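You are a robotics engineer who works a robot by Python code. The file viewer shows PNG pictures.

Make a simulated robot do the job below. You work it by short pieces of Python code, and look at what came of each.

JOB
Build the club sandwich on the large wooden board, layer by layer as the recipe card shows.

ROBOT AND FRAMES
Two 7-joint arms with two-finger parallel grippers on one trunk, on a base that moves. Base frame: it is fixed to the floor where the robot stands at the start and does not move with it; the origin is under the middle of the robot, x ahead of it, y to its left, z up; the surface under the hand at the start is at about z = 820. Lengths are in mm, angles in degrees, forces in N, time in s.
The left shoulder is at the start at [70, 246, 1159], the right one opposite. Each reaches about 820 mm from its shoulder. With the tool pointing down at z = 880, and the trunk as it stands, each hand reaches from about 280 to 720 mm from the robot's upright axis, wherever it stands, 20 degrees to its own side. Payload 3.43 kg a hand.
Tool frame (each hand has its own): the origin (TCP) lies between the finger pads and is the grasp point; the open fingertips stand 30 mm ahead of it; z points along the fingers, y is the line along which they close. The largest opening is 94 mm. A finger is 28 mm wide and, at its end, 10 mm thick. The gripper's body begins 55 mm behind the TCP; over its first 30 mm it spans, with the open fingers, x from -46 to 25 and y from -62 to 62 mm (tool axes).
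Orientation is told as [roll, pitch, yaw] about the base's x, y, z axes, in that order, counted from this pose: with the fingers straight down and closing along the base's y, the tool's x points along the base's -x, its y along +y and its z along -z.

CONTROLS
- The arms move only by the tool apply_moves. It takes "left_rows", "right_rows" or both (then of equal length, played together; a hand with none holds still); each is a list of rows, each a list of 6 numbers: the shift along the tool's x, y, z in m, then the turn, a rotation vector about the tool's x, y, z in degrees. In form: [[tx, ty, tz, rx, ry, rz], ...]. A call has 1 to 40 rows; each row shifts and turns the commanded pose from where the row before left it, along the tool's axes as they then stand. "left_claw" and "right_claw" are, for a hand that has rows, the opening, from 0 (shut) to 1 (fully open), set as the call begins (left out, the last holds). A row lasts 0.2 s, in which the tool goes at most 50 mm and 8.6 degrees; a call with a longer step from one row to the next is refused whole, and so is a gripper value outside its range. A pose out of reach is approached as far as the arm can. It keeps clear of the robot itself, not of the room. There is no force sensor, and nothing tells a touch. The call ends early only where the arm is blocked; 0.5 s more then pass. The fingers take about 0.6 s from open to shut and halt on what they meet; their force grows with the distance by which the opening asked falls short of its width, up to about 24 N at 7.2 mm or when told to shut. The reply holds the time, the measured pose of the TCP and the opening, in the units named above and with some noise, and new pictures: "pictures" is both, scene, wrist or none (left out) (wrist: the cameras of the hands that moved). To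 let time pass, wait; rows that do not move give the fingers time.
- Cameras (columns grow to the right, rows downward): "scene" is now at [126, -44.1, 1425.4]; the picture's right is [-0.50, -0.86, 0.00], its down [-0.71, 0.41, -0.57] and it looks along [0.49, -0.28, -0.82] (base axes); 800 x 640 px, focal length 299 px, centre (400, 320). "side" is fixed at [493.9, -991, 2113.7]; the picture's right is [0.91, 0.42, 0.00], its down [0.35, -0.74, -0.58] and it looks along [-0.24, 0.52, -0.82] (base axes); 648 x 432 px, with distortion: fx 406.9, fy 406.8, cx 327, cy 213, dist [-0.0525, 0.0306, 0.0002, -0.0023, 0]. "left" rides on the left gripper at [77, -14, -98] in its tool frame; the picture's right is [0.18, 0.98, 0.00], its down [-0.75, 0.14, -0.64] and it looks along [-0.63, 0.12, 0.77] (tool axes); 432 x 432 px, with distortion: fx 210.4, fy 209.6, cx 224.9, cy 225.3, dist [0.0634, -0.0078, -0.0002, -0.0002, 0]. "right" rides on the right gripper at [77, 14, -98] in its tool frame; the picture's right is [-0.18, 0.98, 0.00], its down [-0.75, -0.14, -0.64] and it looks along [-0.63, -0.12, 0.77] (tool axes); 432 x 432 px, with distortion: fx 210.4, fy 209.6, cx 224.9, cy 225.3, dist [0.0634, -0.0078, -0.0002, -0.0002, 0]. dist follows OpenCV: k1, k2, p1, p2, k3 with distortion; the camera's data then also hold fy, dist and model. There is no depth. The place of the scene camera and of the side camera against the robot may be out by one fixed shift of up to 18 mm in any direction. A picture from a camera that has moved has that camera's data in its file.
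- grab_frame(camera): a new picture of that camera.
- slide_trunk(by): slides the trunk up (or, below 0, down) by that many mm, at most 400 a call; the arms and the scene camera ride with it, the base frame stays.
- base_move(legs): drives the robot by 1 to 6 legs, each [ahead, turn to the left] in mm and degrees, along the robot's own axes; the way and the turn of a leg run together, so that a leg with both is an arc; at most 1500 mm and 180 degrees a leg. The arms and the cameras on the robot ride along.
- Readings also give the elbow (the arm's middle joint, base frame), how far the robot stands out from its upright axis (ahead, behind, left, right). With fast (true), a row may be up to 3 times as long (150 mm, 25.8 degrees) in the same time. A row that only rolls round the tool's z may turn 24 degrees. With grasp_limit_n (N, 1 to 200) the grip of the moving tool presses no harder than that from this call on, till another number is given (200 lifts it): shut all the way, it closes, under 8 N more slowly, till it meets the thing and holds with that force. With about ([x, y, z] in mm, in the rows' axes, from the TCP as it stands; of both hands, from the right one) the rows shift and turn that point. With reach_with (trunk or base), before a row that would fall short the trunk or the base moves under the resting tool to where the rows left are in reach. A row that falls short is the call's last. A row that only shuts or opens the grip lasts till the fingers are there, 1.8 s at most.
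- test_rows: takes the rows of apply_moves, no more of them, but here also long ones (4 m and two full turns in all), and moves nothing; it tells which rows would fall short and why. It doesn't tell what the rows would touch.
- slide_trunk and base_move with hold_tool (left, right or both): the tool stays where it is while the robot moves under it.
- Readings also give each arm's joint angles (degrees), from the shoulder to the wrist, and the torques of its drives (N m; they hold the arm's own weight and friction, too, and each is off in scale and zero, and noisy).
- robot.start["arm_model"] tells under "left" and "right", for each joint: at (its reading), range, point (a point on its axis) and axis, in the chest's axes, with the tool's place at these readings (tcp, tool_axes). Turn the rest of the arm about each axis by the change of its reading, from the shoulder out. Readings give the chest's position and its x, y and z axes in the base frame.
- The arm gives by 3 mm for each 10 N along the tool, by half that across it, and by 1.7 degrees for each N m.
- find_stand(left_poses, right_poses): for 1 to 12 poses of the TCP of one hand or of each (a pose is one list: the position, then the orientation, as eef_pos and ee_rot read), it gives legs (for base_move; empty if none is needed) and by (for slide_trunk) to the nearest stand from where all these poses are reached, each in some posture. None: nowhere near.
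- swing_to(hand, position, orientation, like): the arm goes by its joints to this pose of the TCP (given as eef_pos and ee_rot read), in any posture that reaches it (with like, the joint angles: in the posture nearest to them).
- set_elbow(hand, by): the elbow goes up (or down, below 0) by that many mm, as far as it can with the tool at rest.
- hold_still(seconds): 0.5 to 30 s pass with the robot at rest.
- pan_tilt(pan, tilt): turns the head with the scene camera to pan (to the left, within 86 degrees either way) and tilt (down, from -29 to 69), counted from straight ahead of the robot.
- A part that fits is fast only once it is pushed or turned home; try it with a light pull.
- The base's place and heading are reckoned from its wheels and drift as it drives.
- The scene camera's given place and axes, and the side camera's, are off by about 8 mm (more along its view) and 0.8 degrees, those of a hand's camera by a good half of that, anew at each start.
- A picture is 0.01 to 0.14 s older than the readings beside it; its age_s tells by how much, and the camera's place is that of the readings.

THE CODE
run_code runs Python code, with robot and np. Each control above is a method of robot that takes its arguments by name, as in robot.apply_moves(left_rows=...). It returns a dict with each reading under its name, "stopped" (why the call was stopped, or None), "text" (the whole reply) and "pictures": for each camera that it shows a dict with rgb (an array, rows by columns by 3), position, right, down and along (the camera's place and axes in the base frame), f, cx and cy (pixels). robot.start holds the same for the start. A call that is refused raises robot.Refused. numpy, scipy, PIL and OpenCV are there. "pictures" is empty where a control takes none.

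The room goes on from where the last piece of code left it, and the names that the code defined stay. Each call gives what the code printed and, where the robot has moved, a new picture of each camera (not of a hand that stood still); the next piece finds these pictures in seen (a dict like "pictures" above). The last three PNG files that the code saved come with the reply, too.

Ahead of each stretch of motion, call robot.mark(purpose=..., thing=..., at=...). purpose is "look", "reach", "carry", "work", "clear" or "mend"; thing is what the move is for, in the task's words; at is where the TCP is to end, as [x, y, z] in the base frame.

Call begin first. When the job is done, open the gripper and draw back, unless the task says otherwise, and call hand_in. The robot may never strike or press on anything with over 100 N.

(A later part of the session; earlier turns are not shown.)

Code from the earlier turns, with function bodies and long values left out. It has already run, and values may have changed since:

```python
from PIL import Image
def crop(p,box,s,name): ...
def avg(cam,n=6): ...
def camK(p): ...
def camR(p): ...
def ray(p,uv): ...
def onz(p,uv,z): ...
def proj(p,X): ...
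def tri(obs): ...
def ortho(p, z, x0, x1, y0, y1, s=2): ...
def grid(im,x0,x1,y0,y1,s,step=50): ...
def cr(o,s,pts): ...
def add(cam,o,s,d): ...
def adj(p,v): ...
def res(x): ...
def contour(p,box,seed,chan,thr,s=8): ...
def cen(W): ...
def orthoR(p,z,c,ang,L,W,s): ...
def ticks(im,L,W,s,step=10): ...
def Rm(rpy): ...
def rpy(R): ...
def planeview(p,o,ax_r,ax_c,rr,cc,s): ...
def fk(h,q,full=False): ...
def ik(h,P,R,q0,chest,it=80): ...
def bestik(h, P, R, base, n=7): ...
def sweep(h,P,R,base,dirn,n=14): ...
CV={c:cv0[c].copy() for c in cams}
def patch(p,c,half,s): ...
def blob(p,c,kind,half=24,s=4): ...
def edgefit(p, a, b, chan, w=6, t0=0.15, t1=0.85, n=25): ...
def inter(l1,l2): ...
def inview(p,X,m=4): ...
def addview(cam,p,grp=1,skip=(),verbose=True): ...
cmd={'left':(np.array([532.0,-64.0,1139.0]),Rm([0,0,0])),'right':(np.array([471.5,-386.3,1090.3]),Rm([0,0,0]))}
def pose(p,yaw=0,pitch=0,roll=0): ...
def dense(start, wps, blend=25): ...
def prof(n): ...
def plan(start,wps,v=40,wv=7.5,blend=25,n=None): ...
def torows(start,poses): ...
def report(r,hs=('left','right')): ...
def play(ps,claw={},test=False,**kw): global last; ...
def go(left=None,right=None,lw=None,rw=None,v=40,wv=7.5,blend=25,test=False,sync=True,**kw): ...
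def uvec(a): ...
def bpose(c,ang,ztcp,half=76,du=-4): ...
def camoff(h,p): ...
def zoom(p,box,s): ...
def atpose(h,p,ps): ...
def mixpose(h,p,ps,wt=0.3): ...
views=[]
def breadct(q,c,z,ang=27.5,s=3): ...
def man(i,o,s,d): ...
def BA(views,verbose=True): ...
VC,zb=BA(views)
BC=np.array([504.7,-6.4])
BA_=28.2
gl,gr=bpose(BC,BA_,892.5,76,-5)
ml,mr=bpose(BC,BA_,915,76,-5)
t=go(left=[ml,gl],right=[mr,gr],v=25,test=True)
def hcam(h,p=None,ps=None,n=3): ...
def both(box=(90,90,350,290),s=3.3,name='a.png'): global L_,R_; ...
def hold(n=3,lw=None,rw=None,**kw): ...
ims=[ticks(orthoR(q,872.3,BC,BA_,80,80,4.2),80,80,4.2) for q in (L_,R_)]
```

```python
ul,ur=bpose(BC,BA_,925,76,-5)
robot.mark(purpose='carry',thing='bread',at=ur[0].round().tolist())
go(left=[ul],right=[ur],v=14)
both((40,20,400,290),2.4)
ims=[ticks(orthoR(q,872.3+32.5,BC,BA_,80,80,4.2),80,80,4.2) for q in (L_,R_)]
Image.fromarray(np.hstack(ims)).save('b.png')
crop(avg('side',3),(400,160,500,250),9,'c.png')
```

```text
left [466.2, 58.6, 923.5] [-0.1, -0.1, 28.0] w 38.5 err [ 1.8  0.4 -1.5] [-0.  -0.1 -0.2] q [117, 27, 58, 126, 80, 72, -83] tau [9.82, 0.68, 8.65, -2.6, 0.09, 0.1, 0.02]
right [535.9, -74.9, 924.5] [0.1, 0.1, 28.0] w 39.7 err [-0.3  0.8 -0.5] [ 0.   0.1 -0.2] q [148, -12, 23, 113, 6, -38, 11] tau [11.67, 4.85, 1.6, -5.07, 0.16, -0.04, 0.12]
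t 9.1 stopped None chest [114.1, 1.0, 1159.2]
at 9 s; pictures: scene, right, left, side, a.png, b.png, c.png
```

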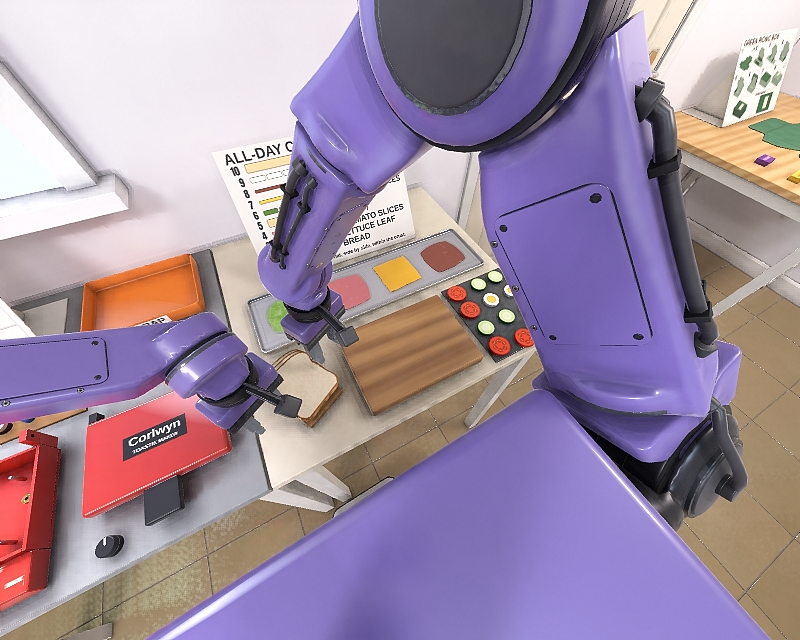

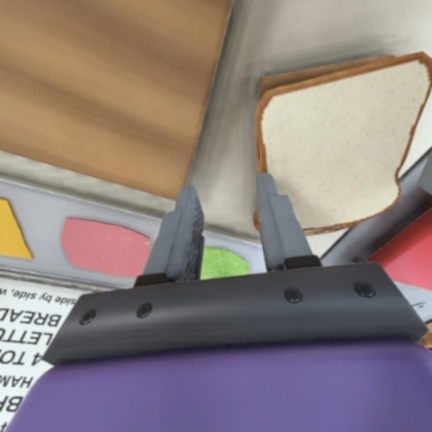

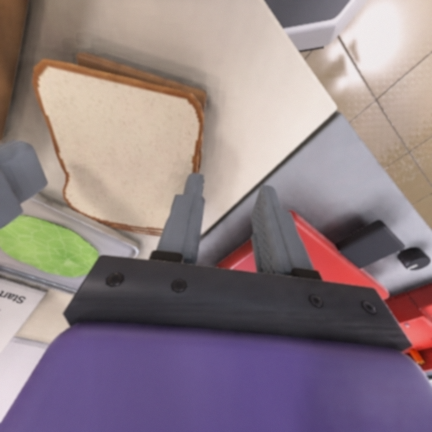

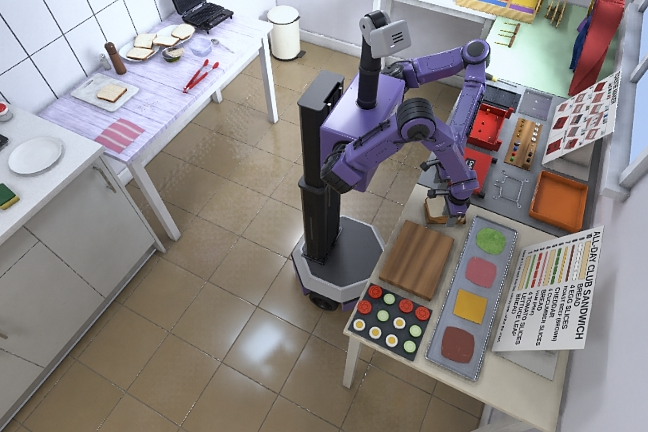

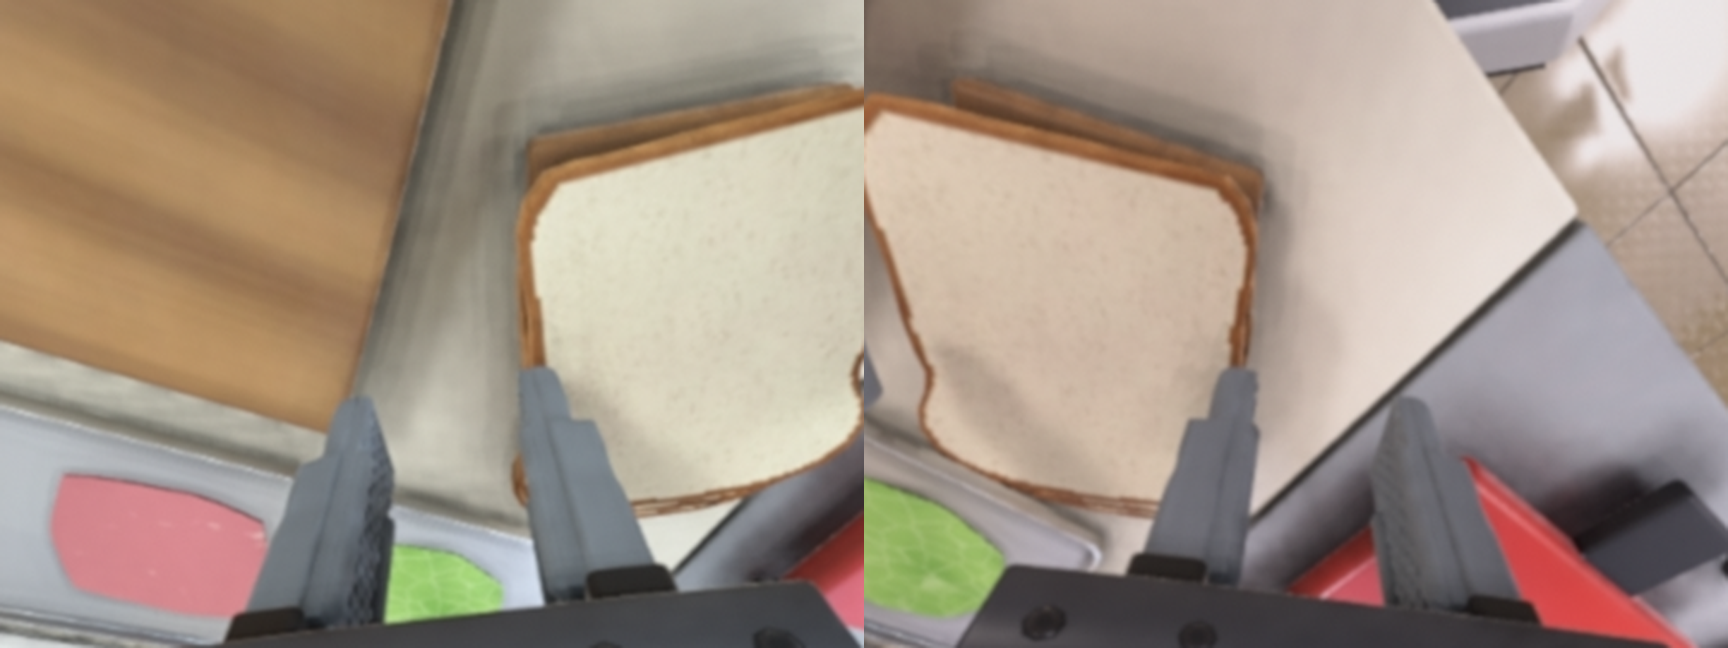

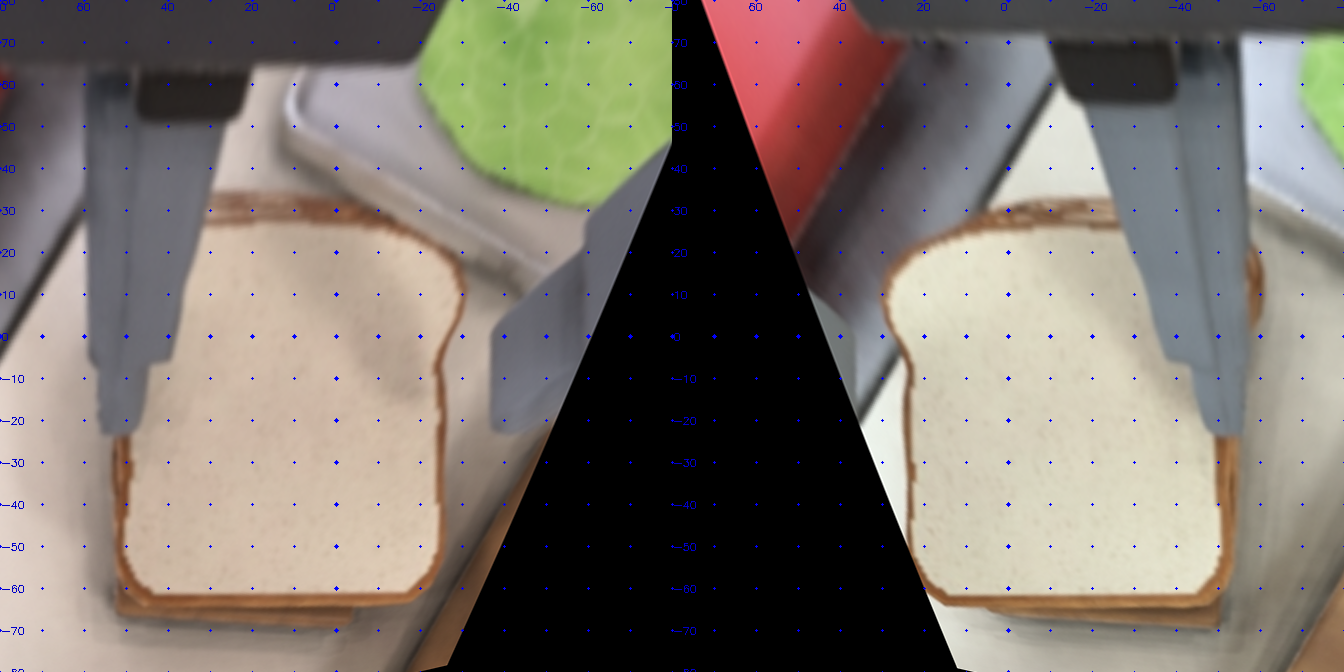

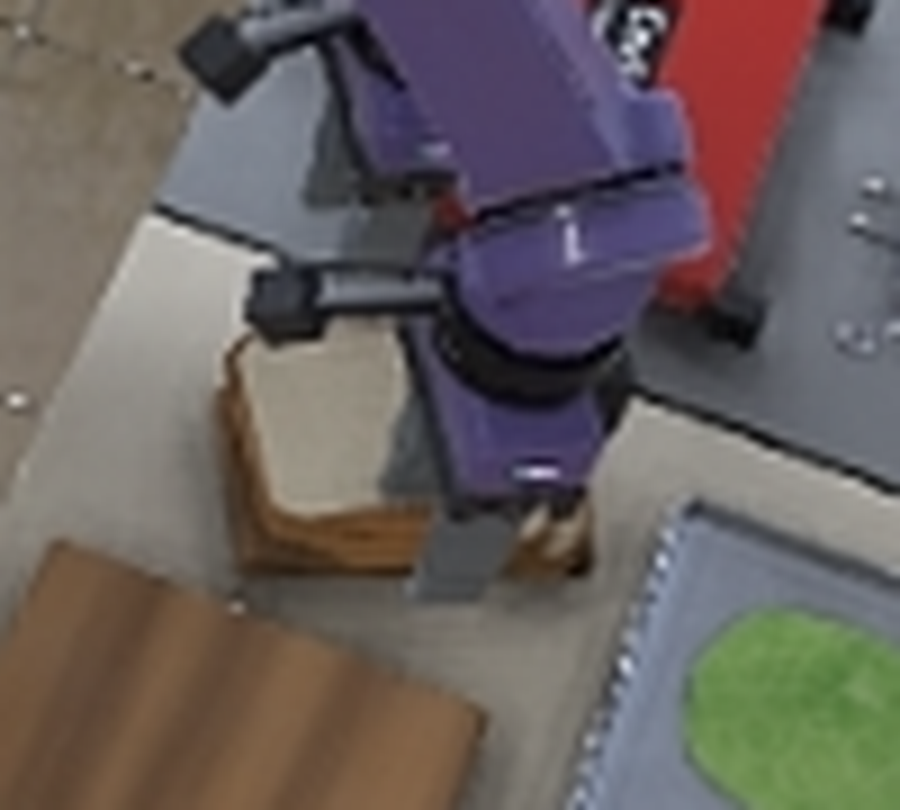

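```python
ims=[ticks(orthoR(q,872.3,BC,BA_,80,80,4.2),80,80,4.2) for q in (L_,R_)]
Image.fromarray(np.hstack(ims)).save('b.png')
def spose(c,ang,zc,half,du=-4,tilt=22):
    u,v=uvec(ang); o=np.array([c[0],c[1],zc])+du*u; out=[]
    for s in (1,-1):
        R=Rm([-s*tilt,0,ang]); out.append((o+s*half*v-R@np.array([0,-s*9,29.]),R))
    return out
a1=spose(BC,BA_,885,55,tilt=18); a2=spose(BC,BA_,862,55); a3=spose(BC,BA_,862,43)
print(cmd['left'][0],a1[0][0],a2[0][0],a3[0][0])
SC=np.array([484.,-222]); SA=-2.2
def carry(c0,a0,z0,c1,a1_,z1,zup,half,du=-4,tilt=22,v=30,blend=20):
    ps=plan(pose([c0[0],c0[1],z0],a0),([pose([c0[0],c0[1],zup],a0)] if zup>z0+1 else [])+[pose([c1[0],c1[1],zup],a1_)]+([pose([c1[0],c1[1],z1],a1_)] if zup>z1+1 else []),v=v,wv=5,blend=blend)
    ss=[spose(p[:2],rpy(R)[2],p[2],half,du,tilt) for p,R in ps]
    return {'left':[s[0] for s in ss],'right':[s[1] for s in ss]}
ps={h:plan(cmd[h],[a1[i],a2[i],a3[i]],v=20,blend=4,n=7) for i,h in enumerate(['left','right'])}
cp=carry(BC,BA_,862,SC,SA,853,890,43)
play({h:ps[h]+cp[h] for h in ps},test=True)
```

```text
[464.37962461  58.21630853 925.        ] [466.90493147  55.6228059  909.79948602] [466.10762283  57.10978022 885.51687244] [471.77823201  46.5341388  885.51687244]
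18 rows: every row is in reach
at 9 s; pictures: scene, side, b.png
```

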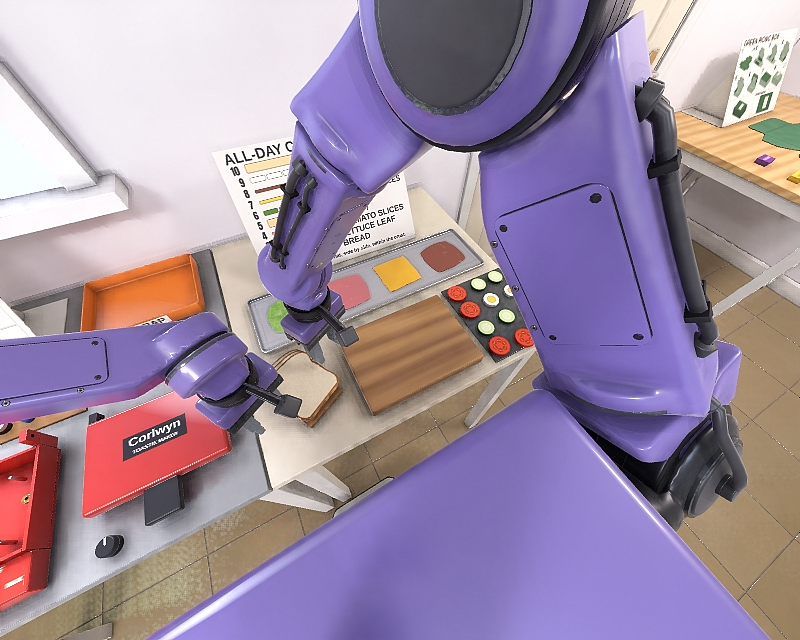

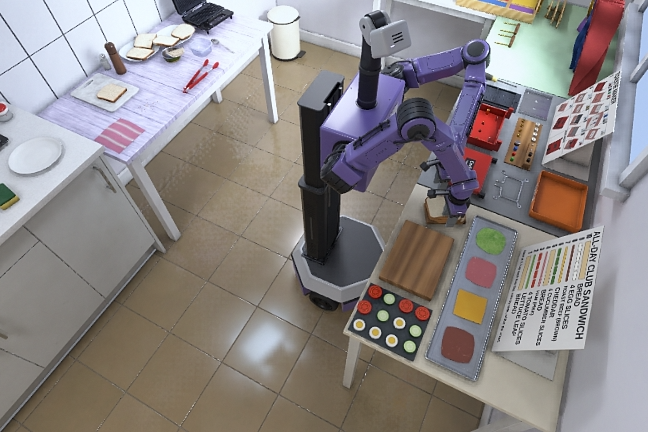

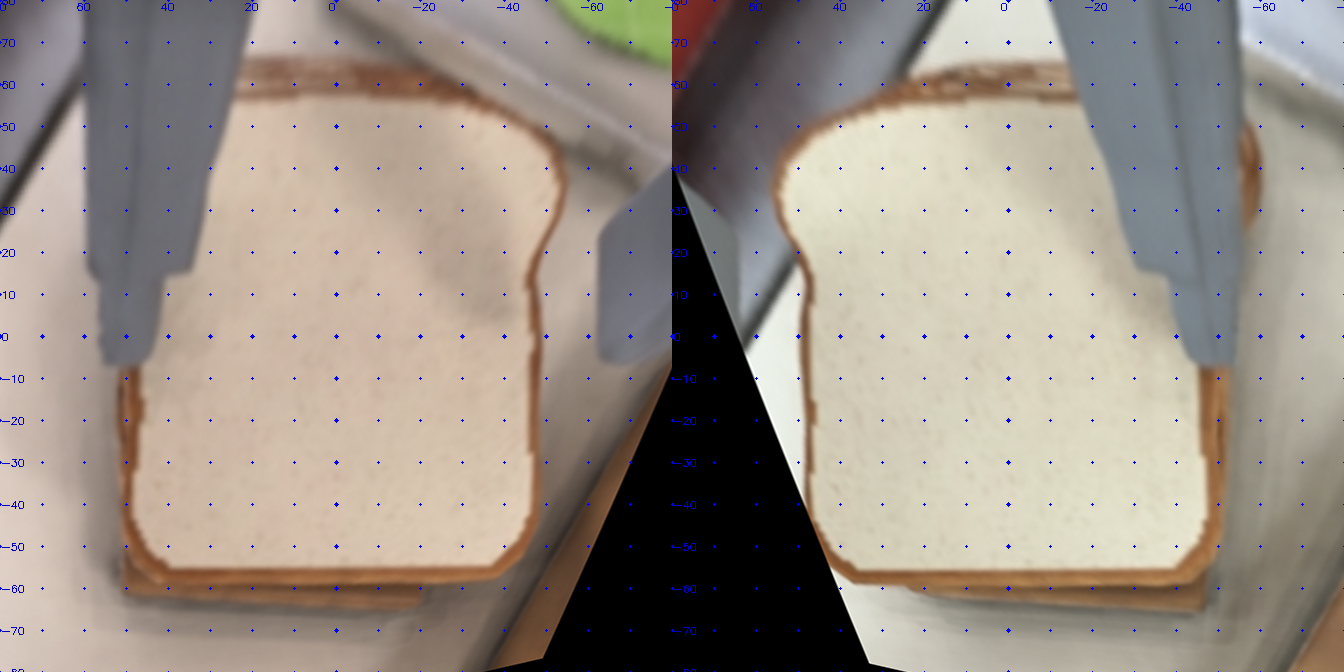

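```python
robot.mark(purpose='mend',thing='bread',at=a3[1][0].round().tolist())
pa={h:plan(cmd[h],[a1[i],a2[i]],v=20,blend=8,n=5) for i,h in enumerate(['left','right'])}
pb={h:plan(a2[i],[a3[i]],n=2) for i,h in enumerate(['left','right'])}
play({h:pa[h]+pb[h] for h in pa},{'left':0,'right':0})
both((40,20,400,290),2.4)
ims=[ticks(orthoR(q,872.3,BC,BA_,80,80,4.2),80,80,4.2) for q in (L_,R_)]
Image.fromarray(np.hstack(ims)).save('b.png')
crop(avg('scene',3),(230,310,370,440),7,'c.png')
```

```text
left [471.8, 46.4, 884.9] [-21.9, -0.2, 28.3] w 11.0 err [ 0.  -0.1 -0.6] [ 0.2 -0.1  0.1] q [109, 37, 53, 133, 55, 51, -63] tau [8.34, -1.35, 7.85, -0.73, -0.2, -0.45, 0.04]
right [529.6, -62.3, 885.1] [21.9, 0.1, 28.1] w 11.9 err [-1.   0.8 -0.4] [-0.1  0.  -0.1] q [131, 7, 24, 109, 7, -37, -3] tau [12.84, 0.5, 4.99, -3.54, 0.42, -0.03, 0.16]
t 11.0 stopped None chest [113.1, -0.5, 1159.4]
at 11 s; pictures: scene, right, left, side, a.png, b.png, c.png
```

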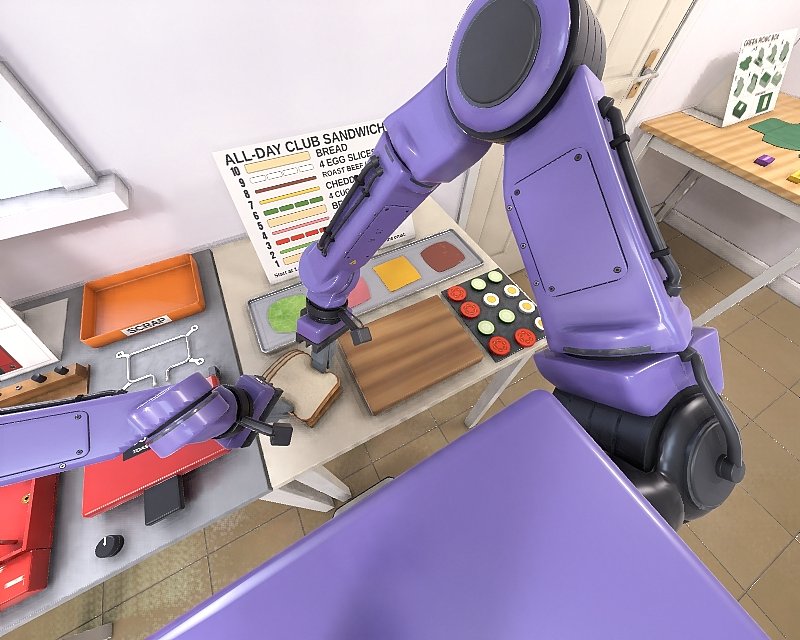

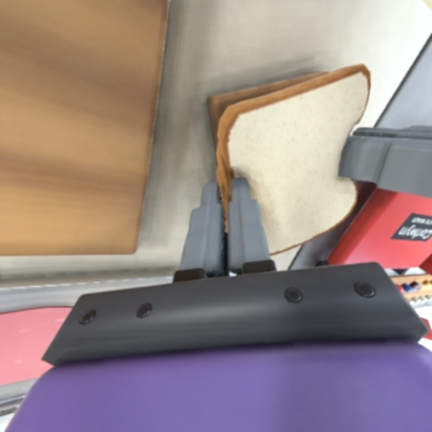

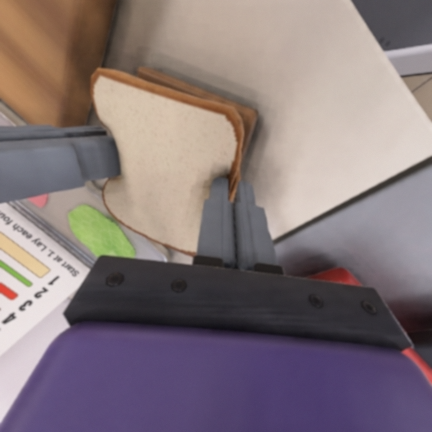

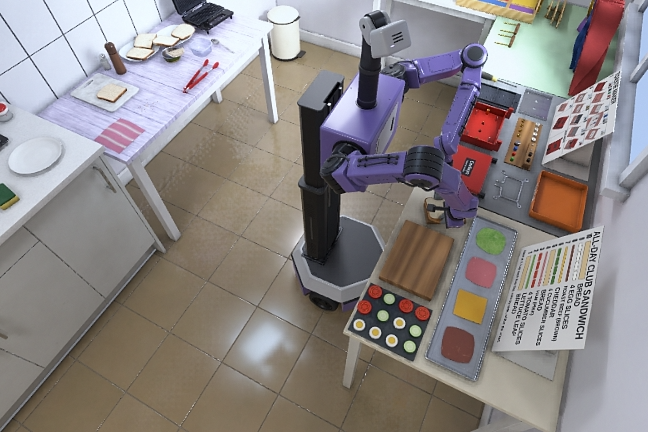

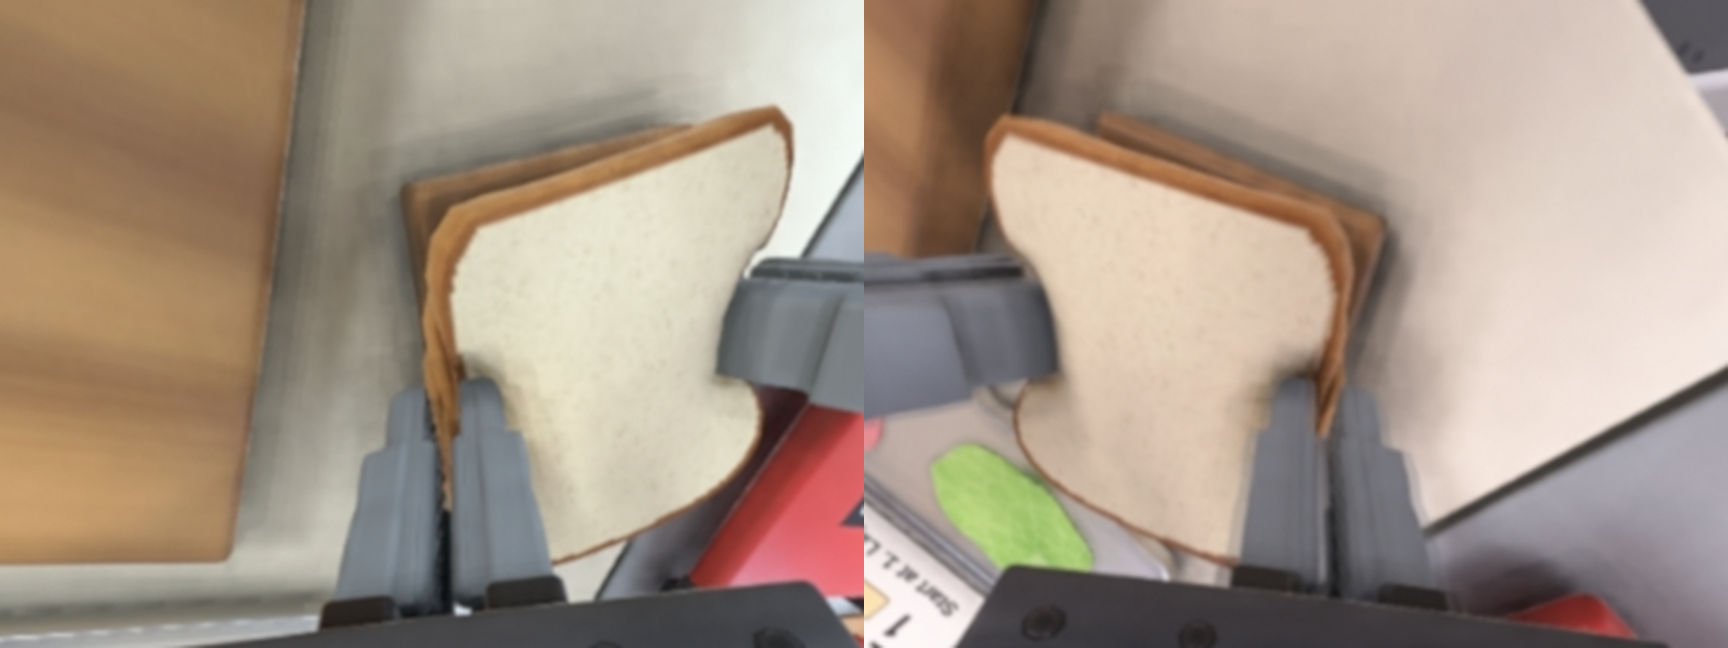

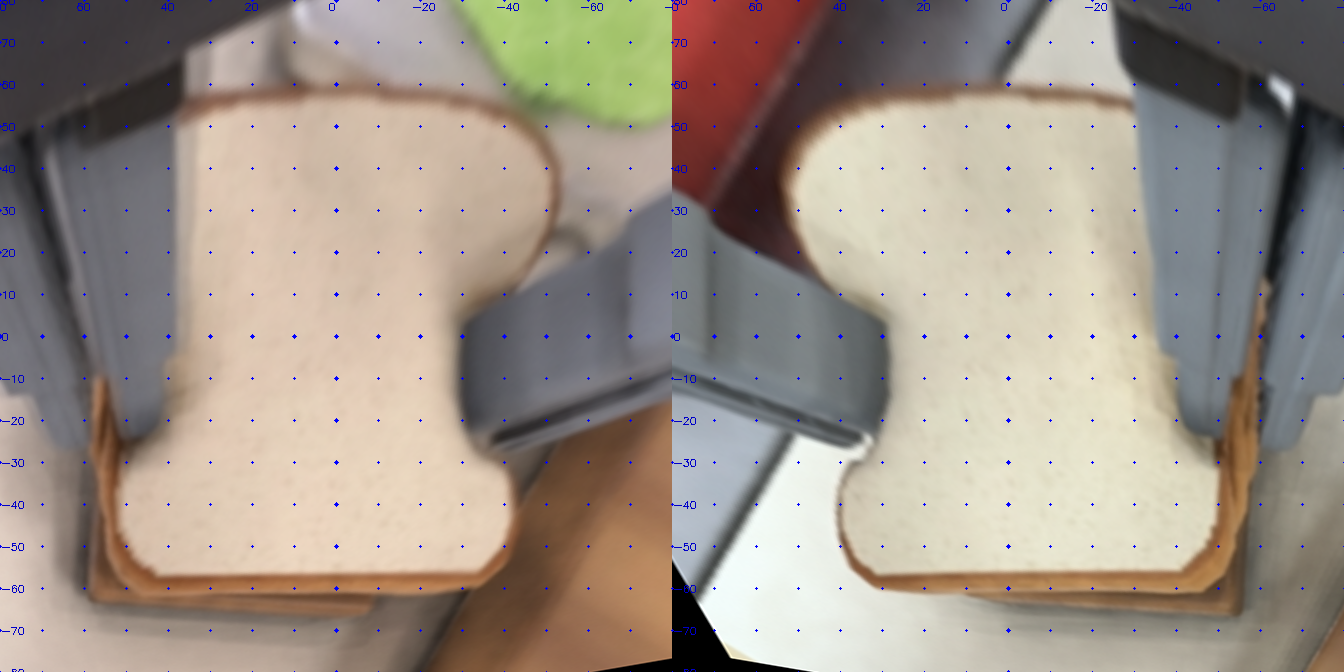

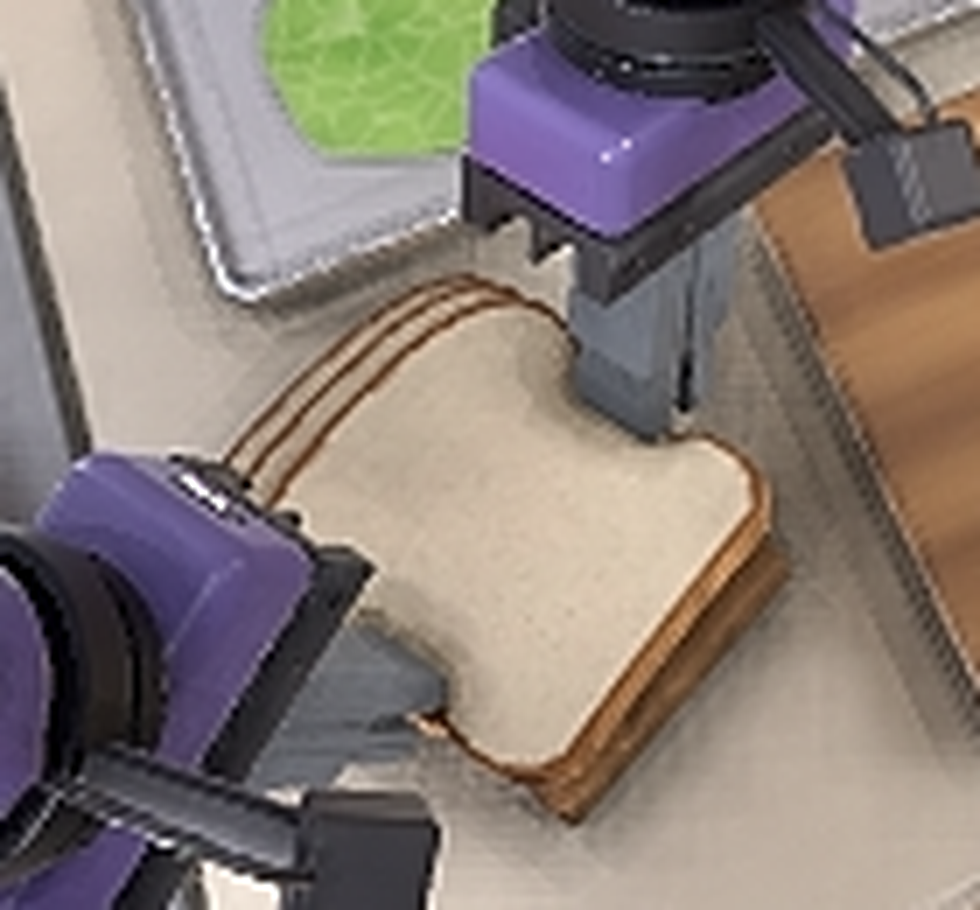

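```python
L_=hcam('left',n=6);R_=hcam('right',n=6)
Image.fromarray(np.hstack([zoom(R_,(190,110,280,270),6),zoom(L_,(185,110,275,270),6)])).save('a.png')
Image.fromarray(np.hstack([zoom(R_,(320,100,420,210),8),zoom(L_,(50,100,150,210),8)])).save('b.png')
crop(avg('side',3),(410,180,480,240),12,'c.png')
```

```text
at 11 s; pictures: a.png, b.png, c.png
```

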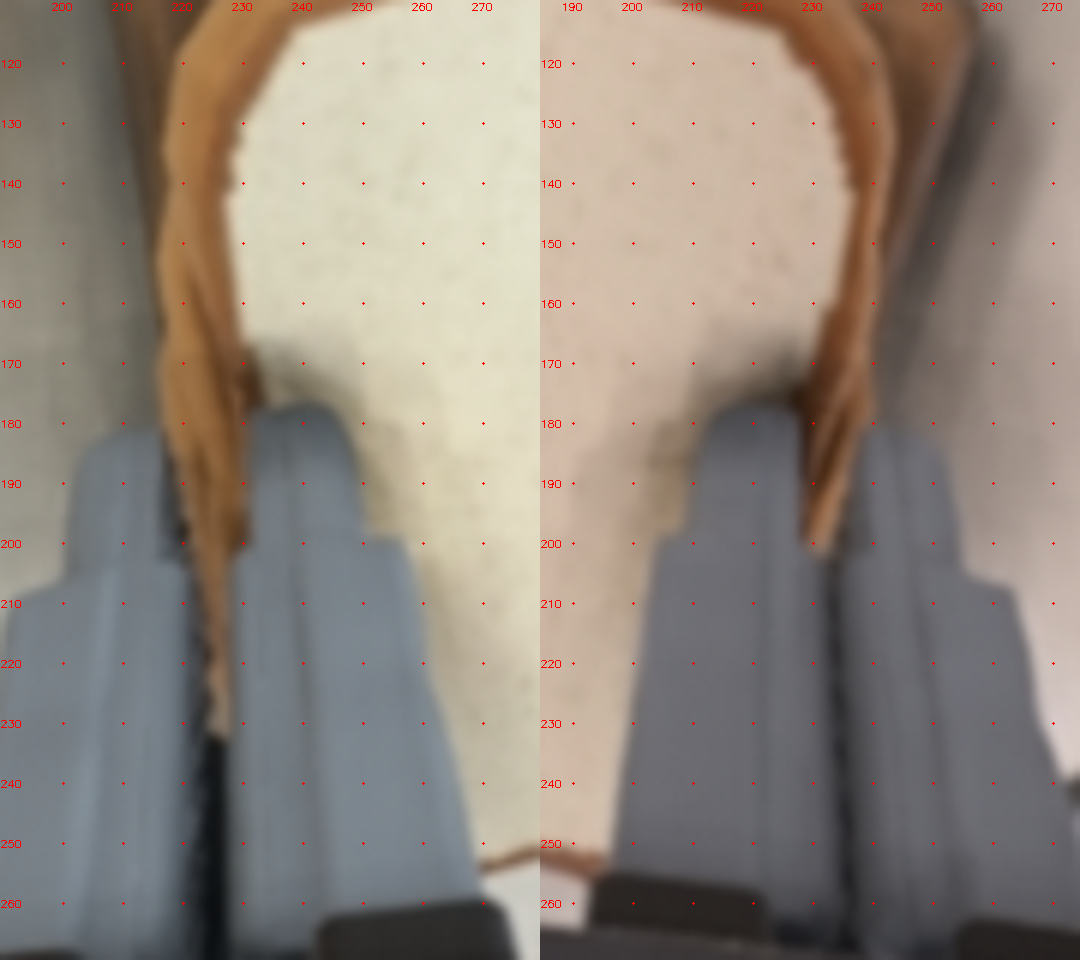

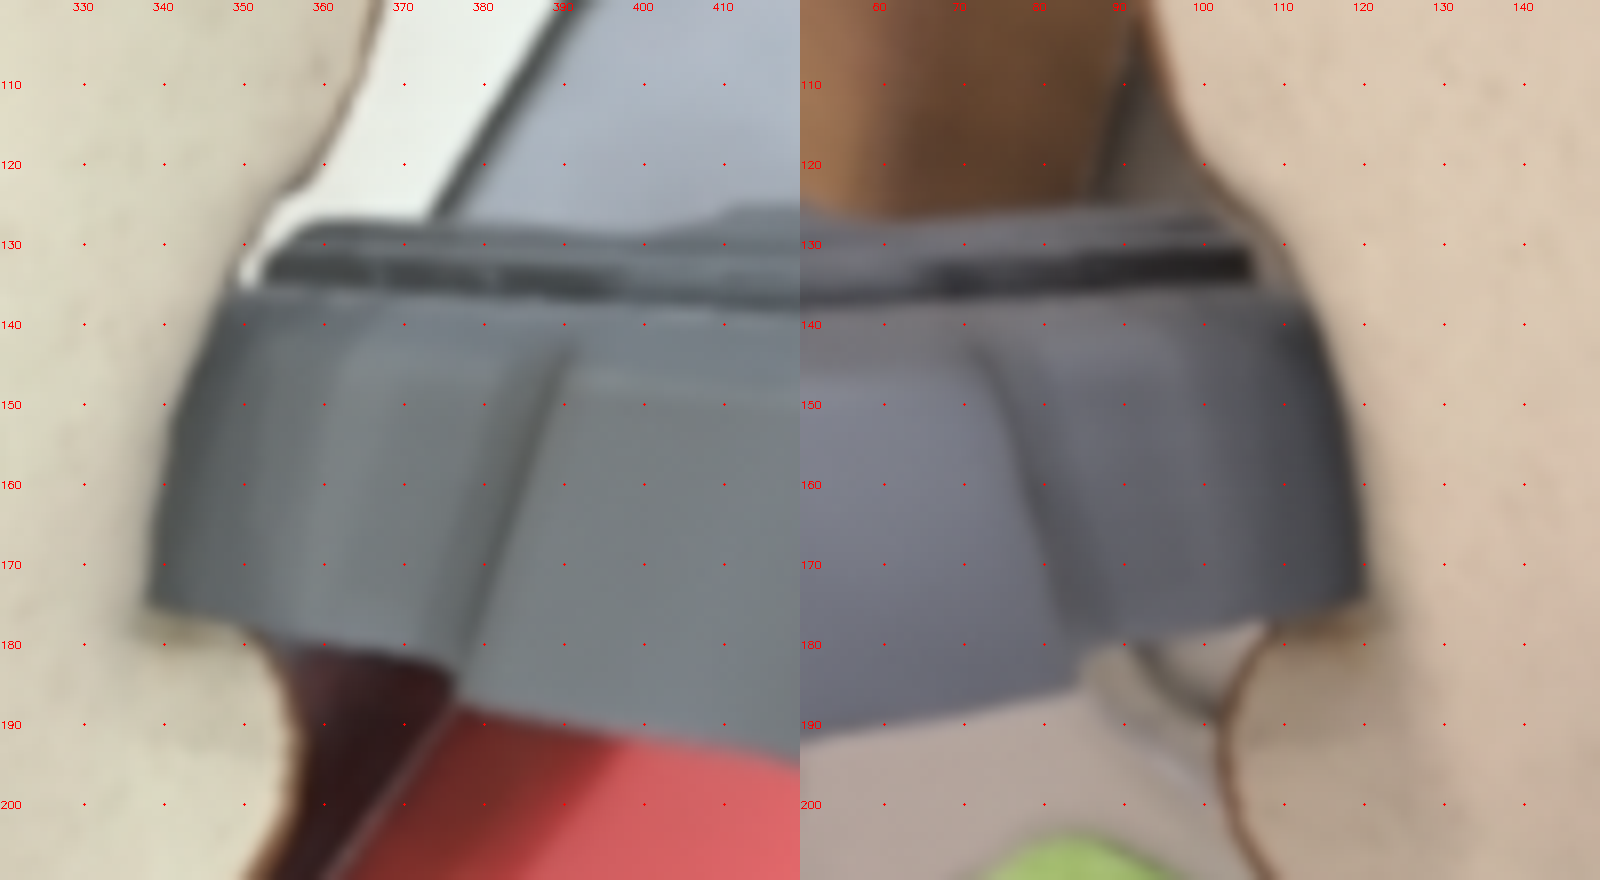

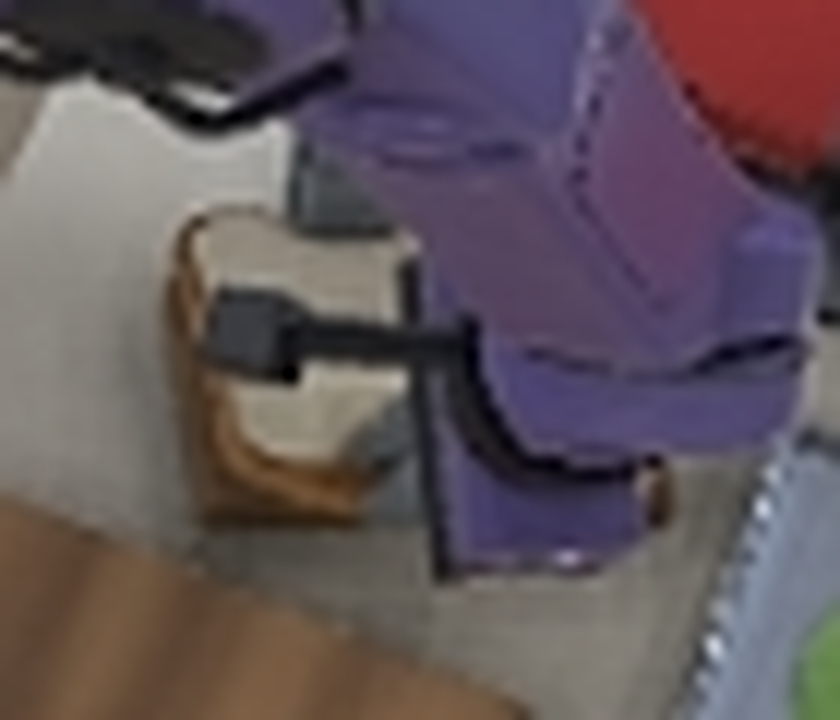

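```python
a4=spose(BC,BA_,884,44)
robot.mark(purpose='mend',thing='bread',at=a4[1][0].round().tolist())
go(left=[a4[0]],right=[a4[1]],v=12)
both((40,20,400,290),2.4)
ims=[ticks(orthoR(q,872.3,BC,BA_,80,80,4.2),80,80,4.2) for q in (L_,R_)]
Image.fromarray(np.hstack(ims)).save('b.png')
crop(avg('scene',3),(230,310,370,440),7,'c.png')
```

```text
left [470.7, 47.3, 906.3] [-21.9, -0.2, 28.3] w 0.1 err [-0.6 -0.1 -1.2] [ 0.2 -0.1  0.1] q [112, 39, 55, 135, 59, 52, -66] tau [8.81, -0.5, 8.53, -0.63, -0.12, -0.27, 0.0]
right [530.9, -62.8, 907.8] [21.9, 0.1, 28.1] w 0.0 err [-0.1  1.2  0.3] [-0.1  0.  -0.1] q [134, 8, 25, 110, 8, -40, -2] tau [12.79, 1.87, 4.52, -4.74, 0.31, -0.04, 0.11]
t 12.3 stopped None chest [112.9, 0.8, 1159.3]
at 12 s; pictures: scene, right, left, side, a.png, b.png, c.png
```

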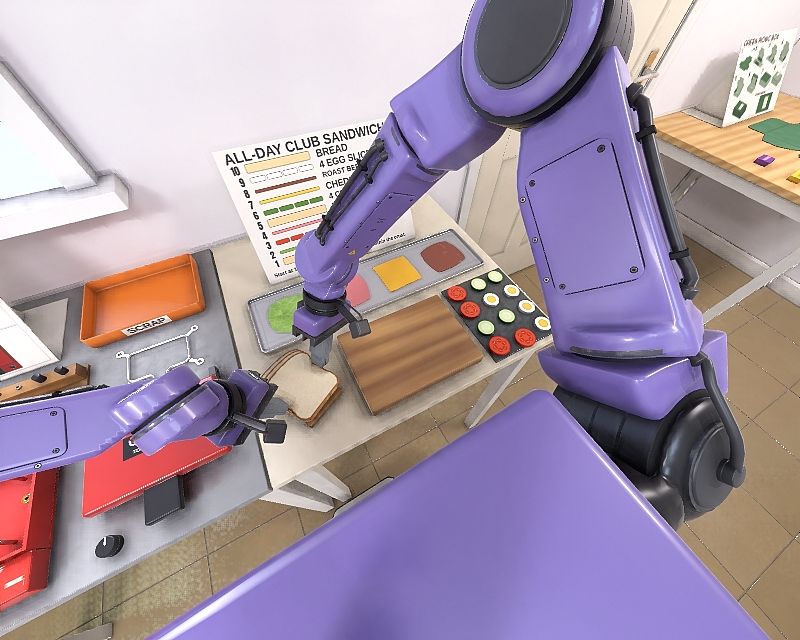

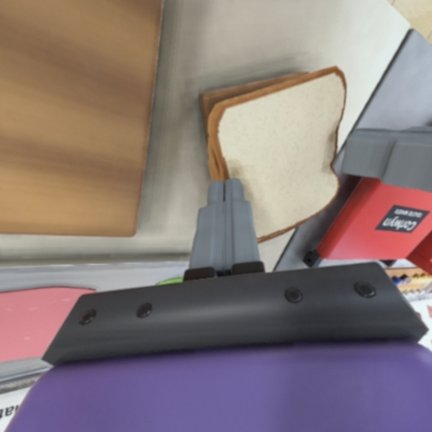

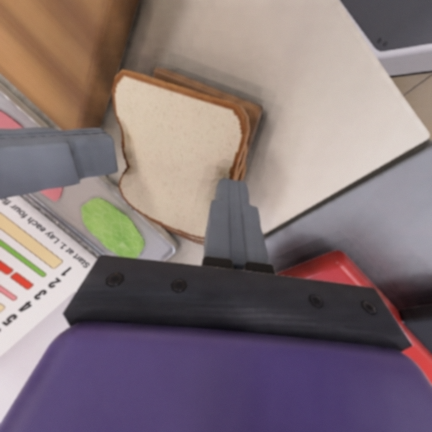

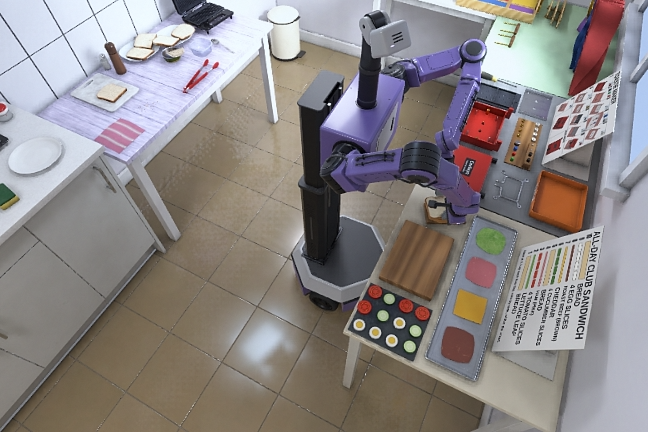

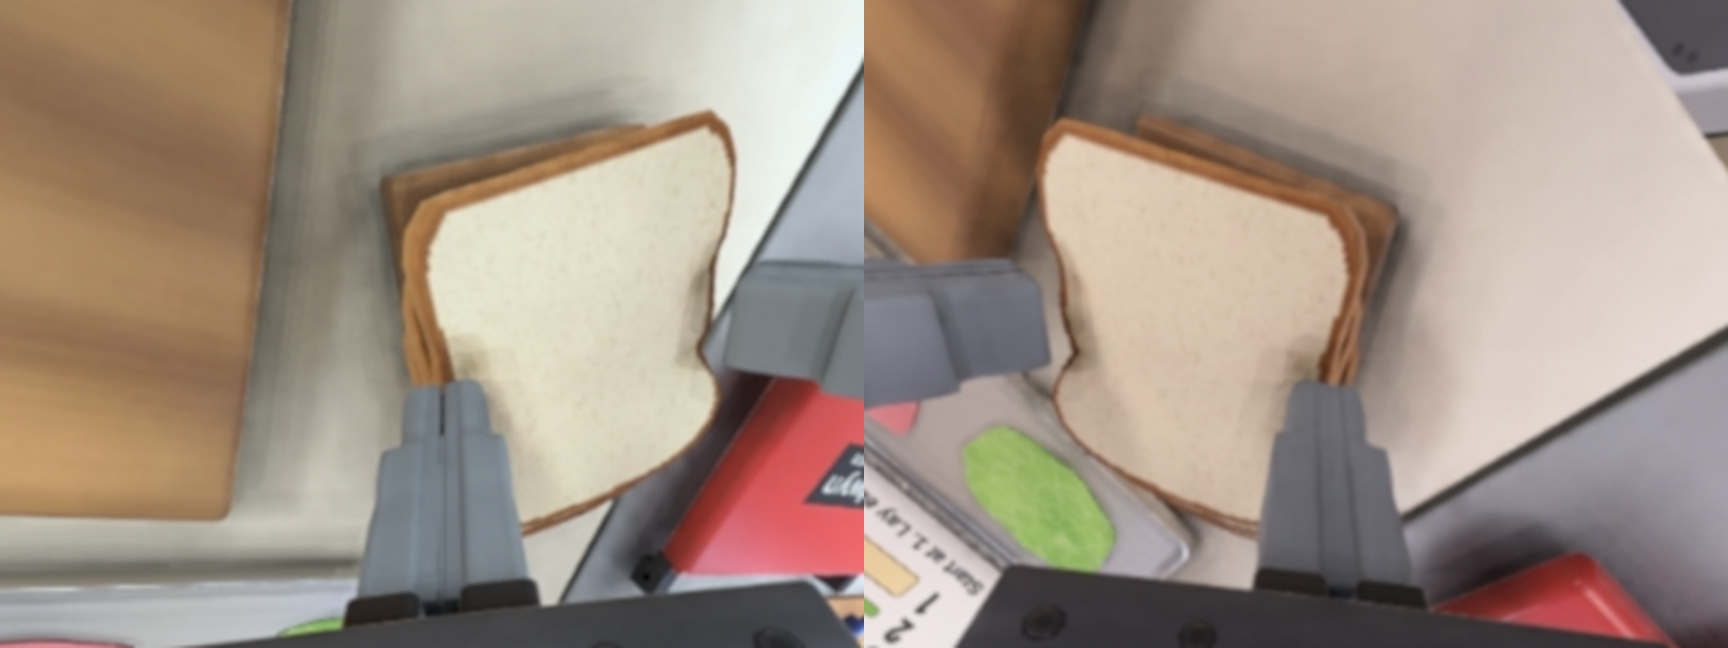

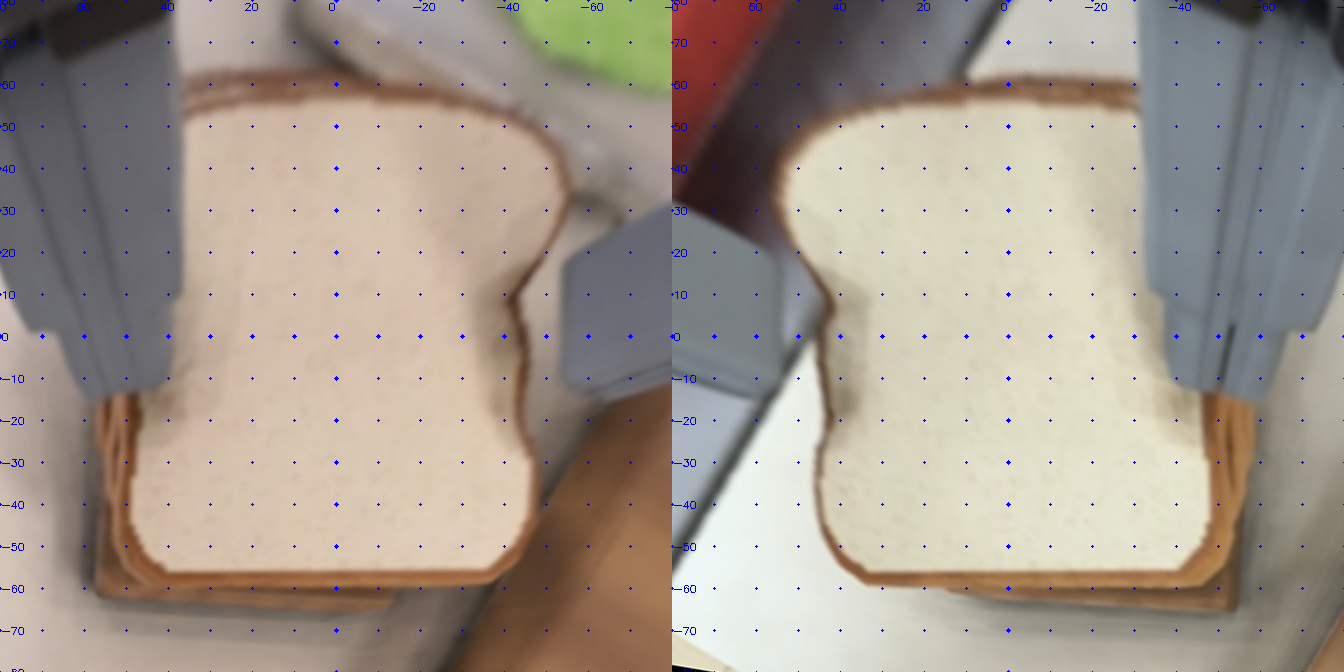

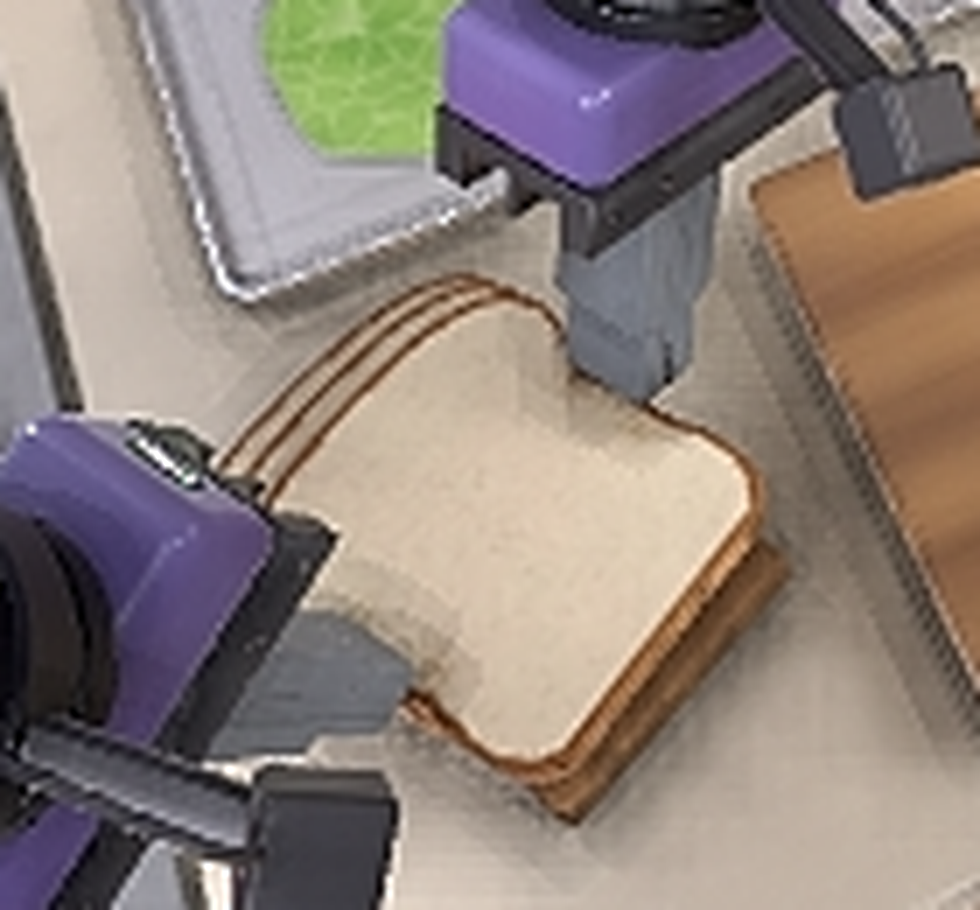

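```python
a1=spose(BC,BA_,880,57); a2=spose(BC,BA_,862,56); a3=spose(BC,BA_,862,45)
robot.mark(purpose='mend',thing='bread',at=a3[1][0].round().tolist())
pa={h:plan(cmd[h],[a1[i],a2[i]],v=12,blend=6) for i,h in enumerate(['left','right'])}
pb={h:plan(a2[i],[a3[i]],n=3) for i,h in enumerate(['left','right'])}
play({h:pa[h]+pb[h] for h in pa})
both((40,20,400,290),2.4)
ims=[ticks(orthoR(q,872.3,BC,BA_,80,80,4.2),80,80,4.2) for q in (L_,R_)]
Image.fromarray(np.hstack(ims)).save('b.png')
Image.fromarray(np.hstack([zoom(R_,(190,90,290,230),7),zoom(L_,(175,90,275,230),7)])).save('c.png')
```

```text
left [471.4, 47.4, 885.4] [-21.8, -0.1, 28.3] w 0.1 err [ 0.6 -0.9 -0.1] [0.2 0.  0.1] q [110, 38, 53, 133, 55, 51, -63] tau [9.55, -0.89, 9.01, -0.42, -0.14, -0.47, 0.01]
right [530.5, -63.3, 886.1] [21.9, 0.0, 28.1] w 0.0 err [-1.   1.6  0.6] [-0.1 -0.  -0.1] q [131, 7, 24, 109, 7, -37, -3] tau [13.06, 0.9, 4.67, -3.56, 0.34, 0.08, 0.06]
t 14.0 stopped None chest [112.7, 0.8, 1159.4]
at 14 s; pictures: scene, right, left, side, a.png, b.png, c.png
```

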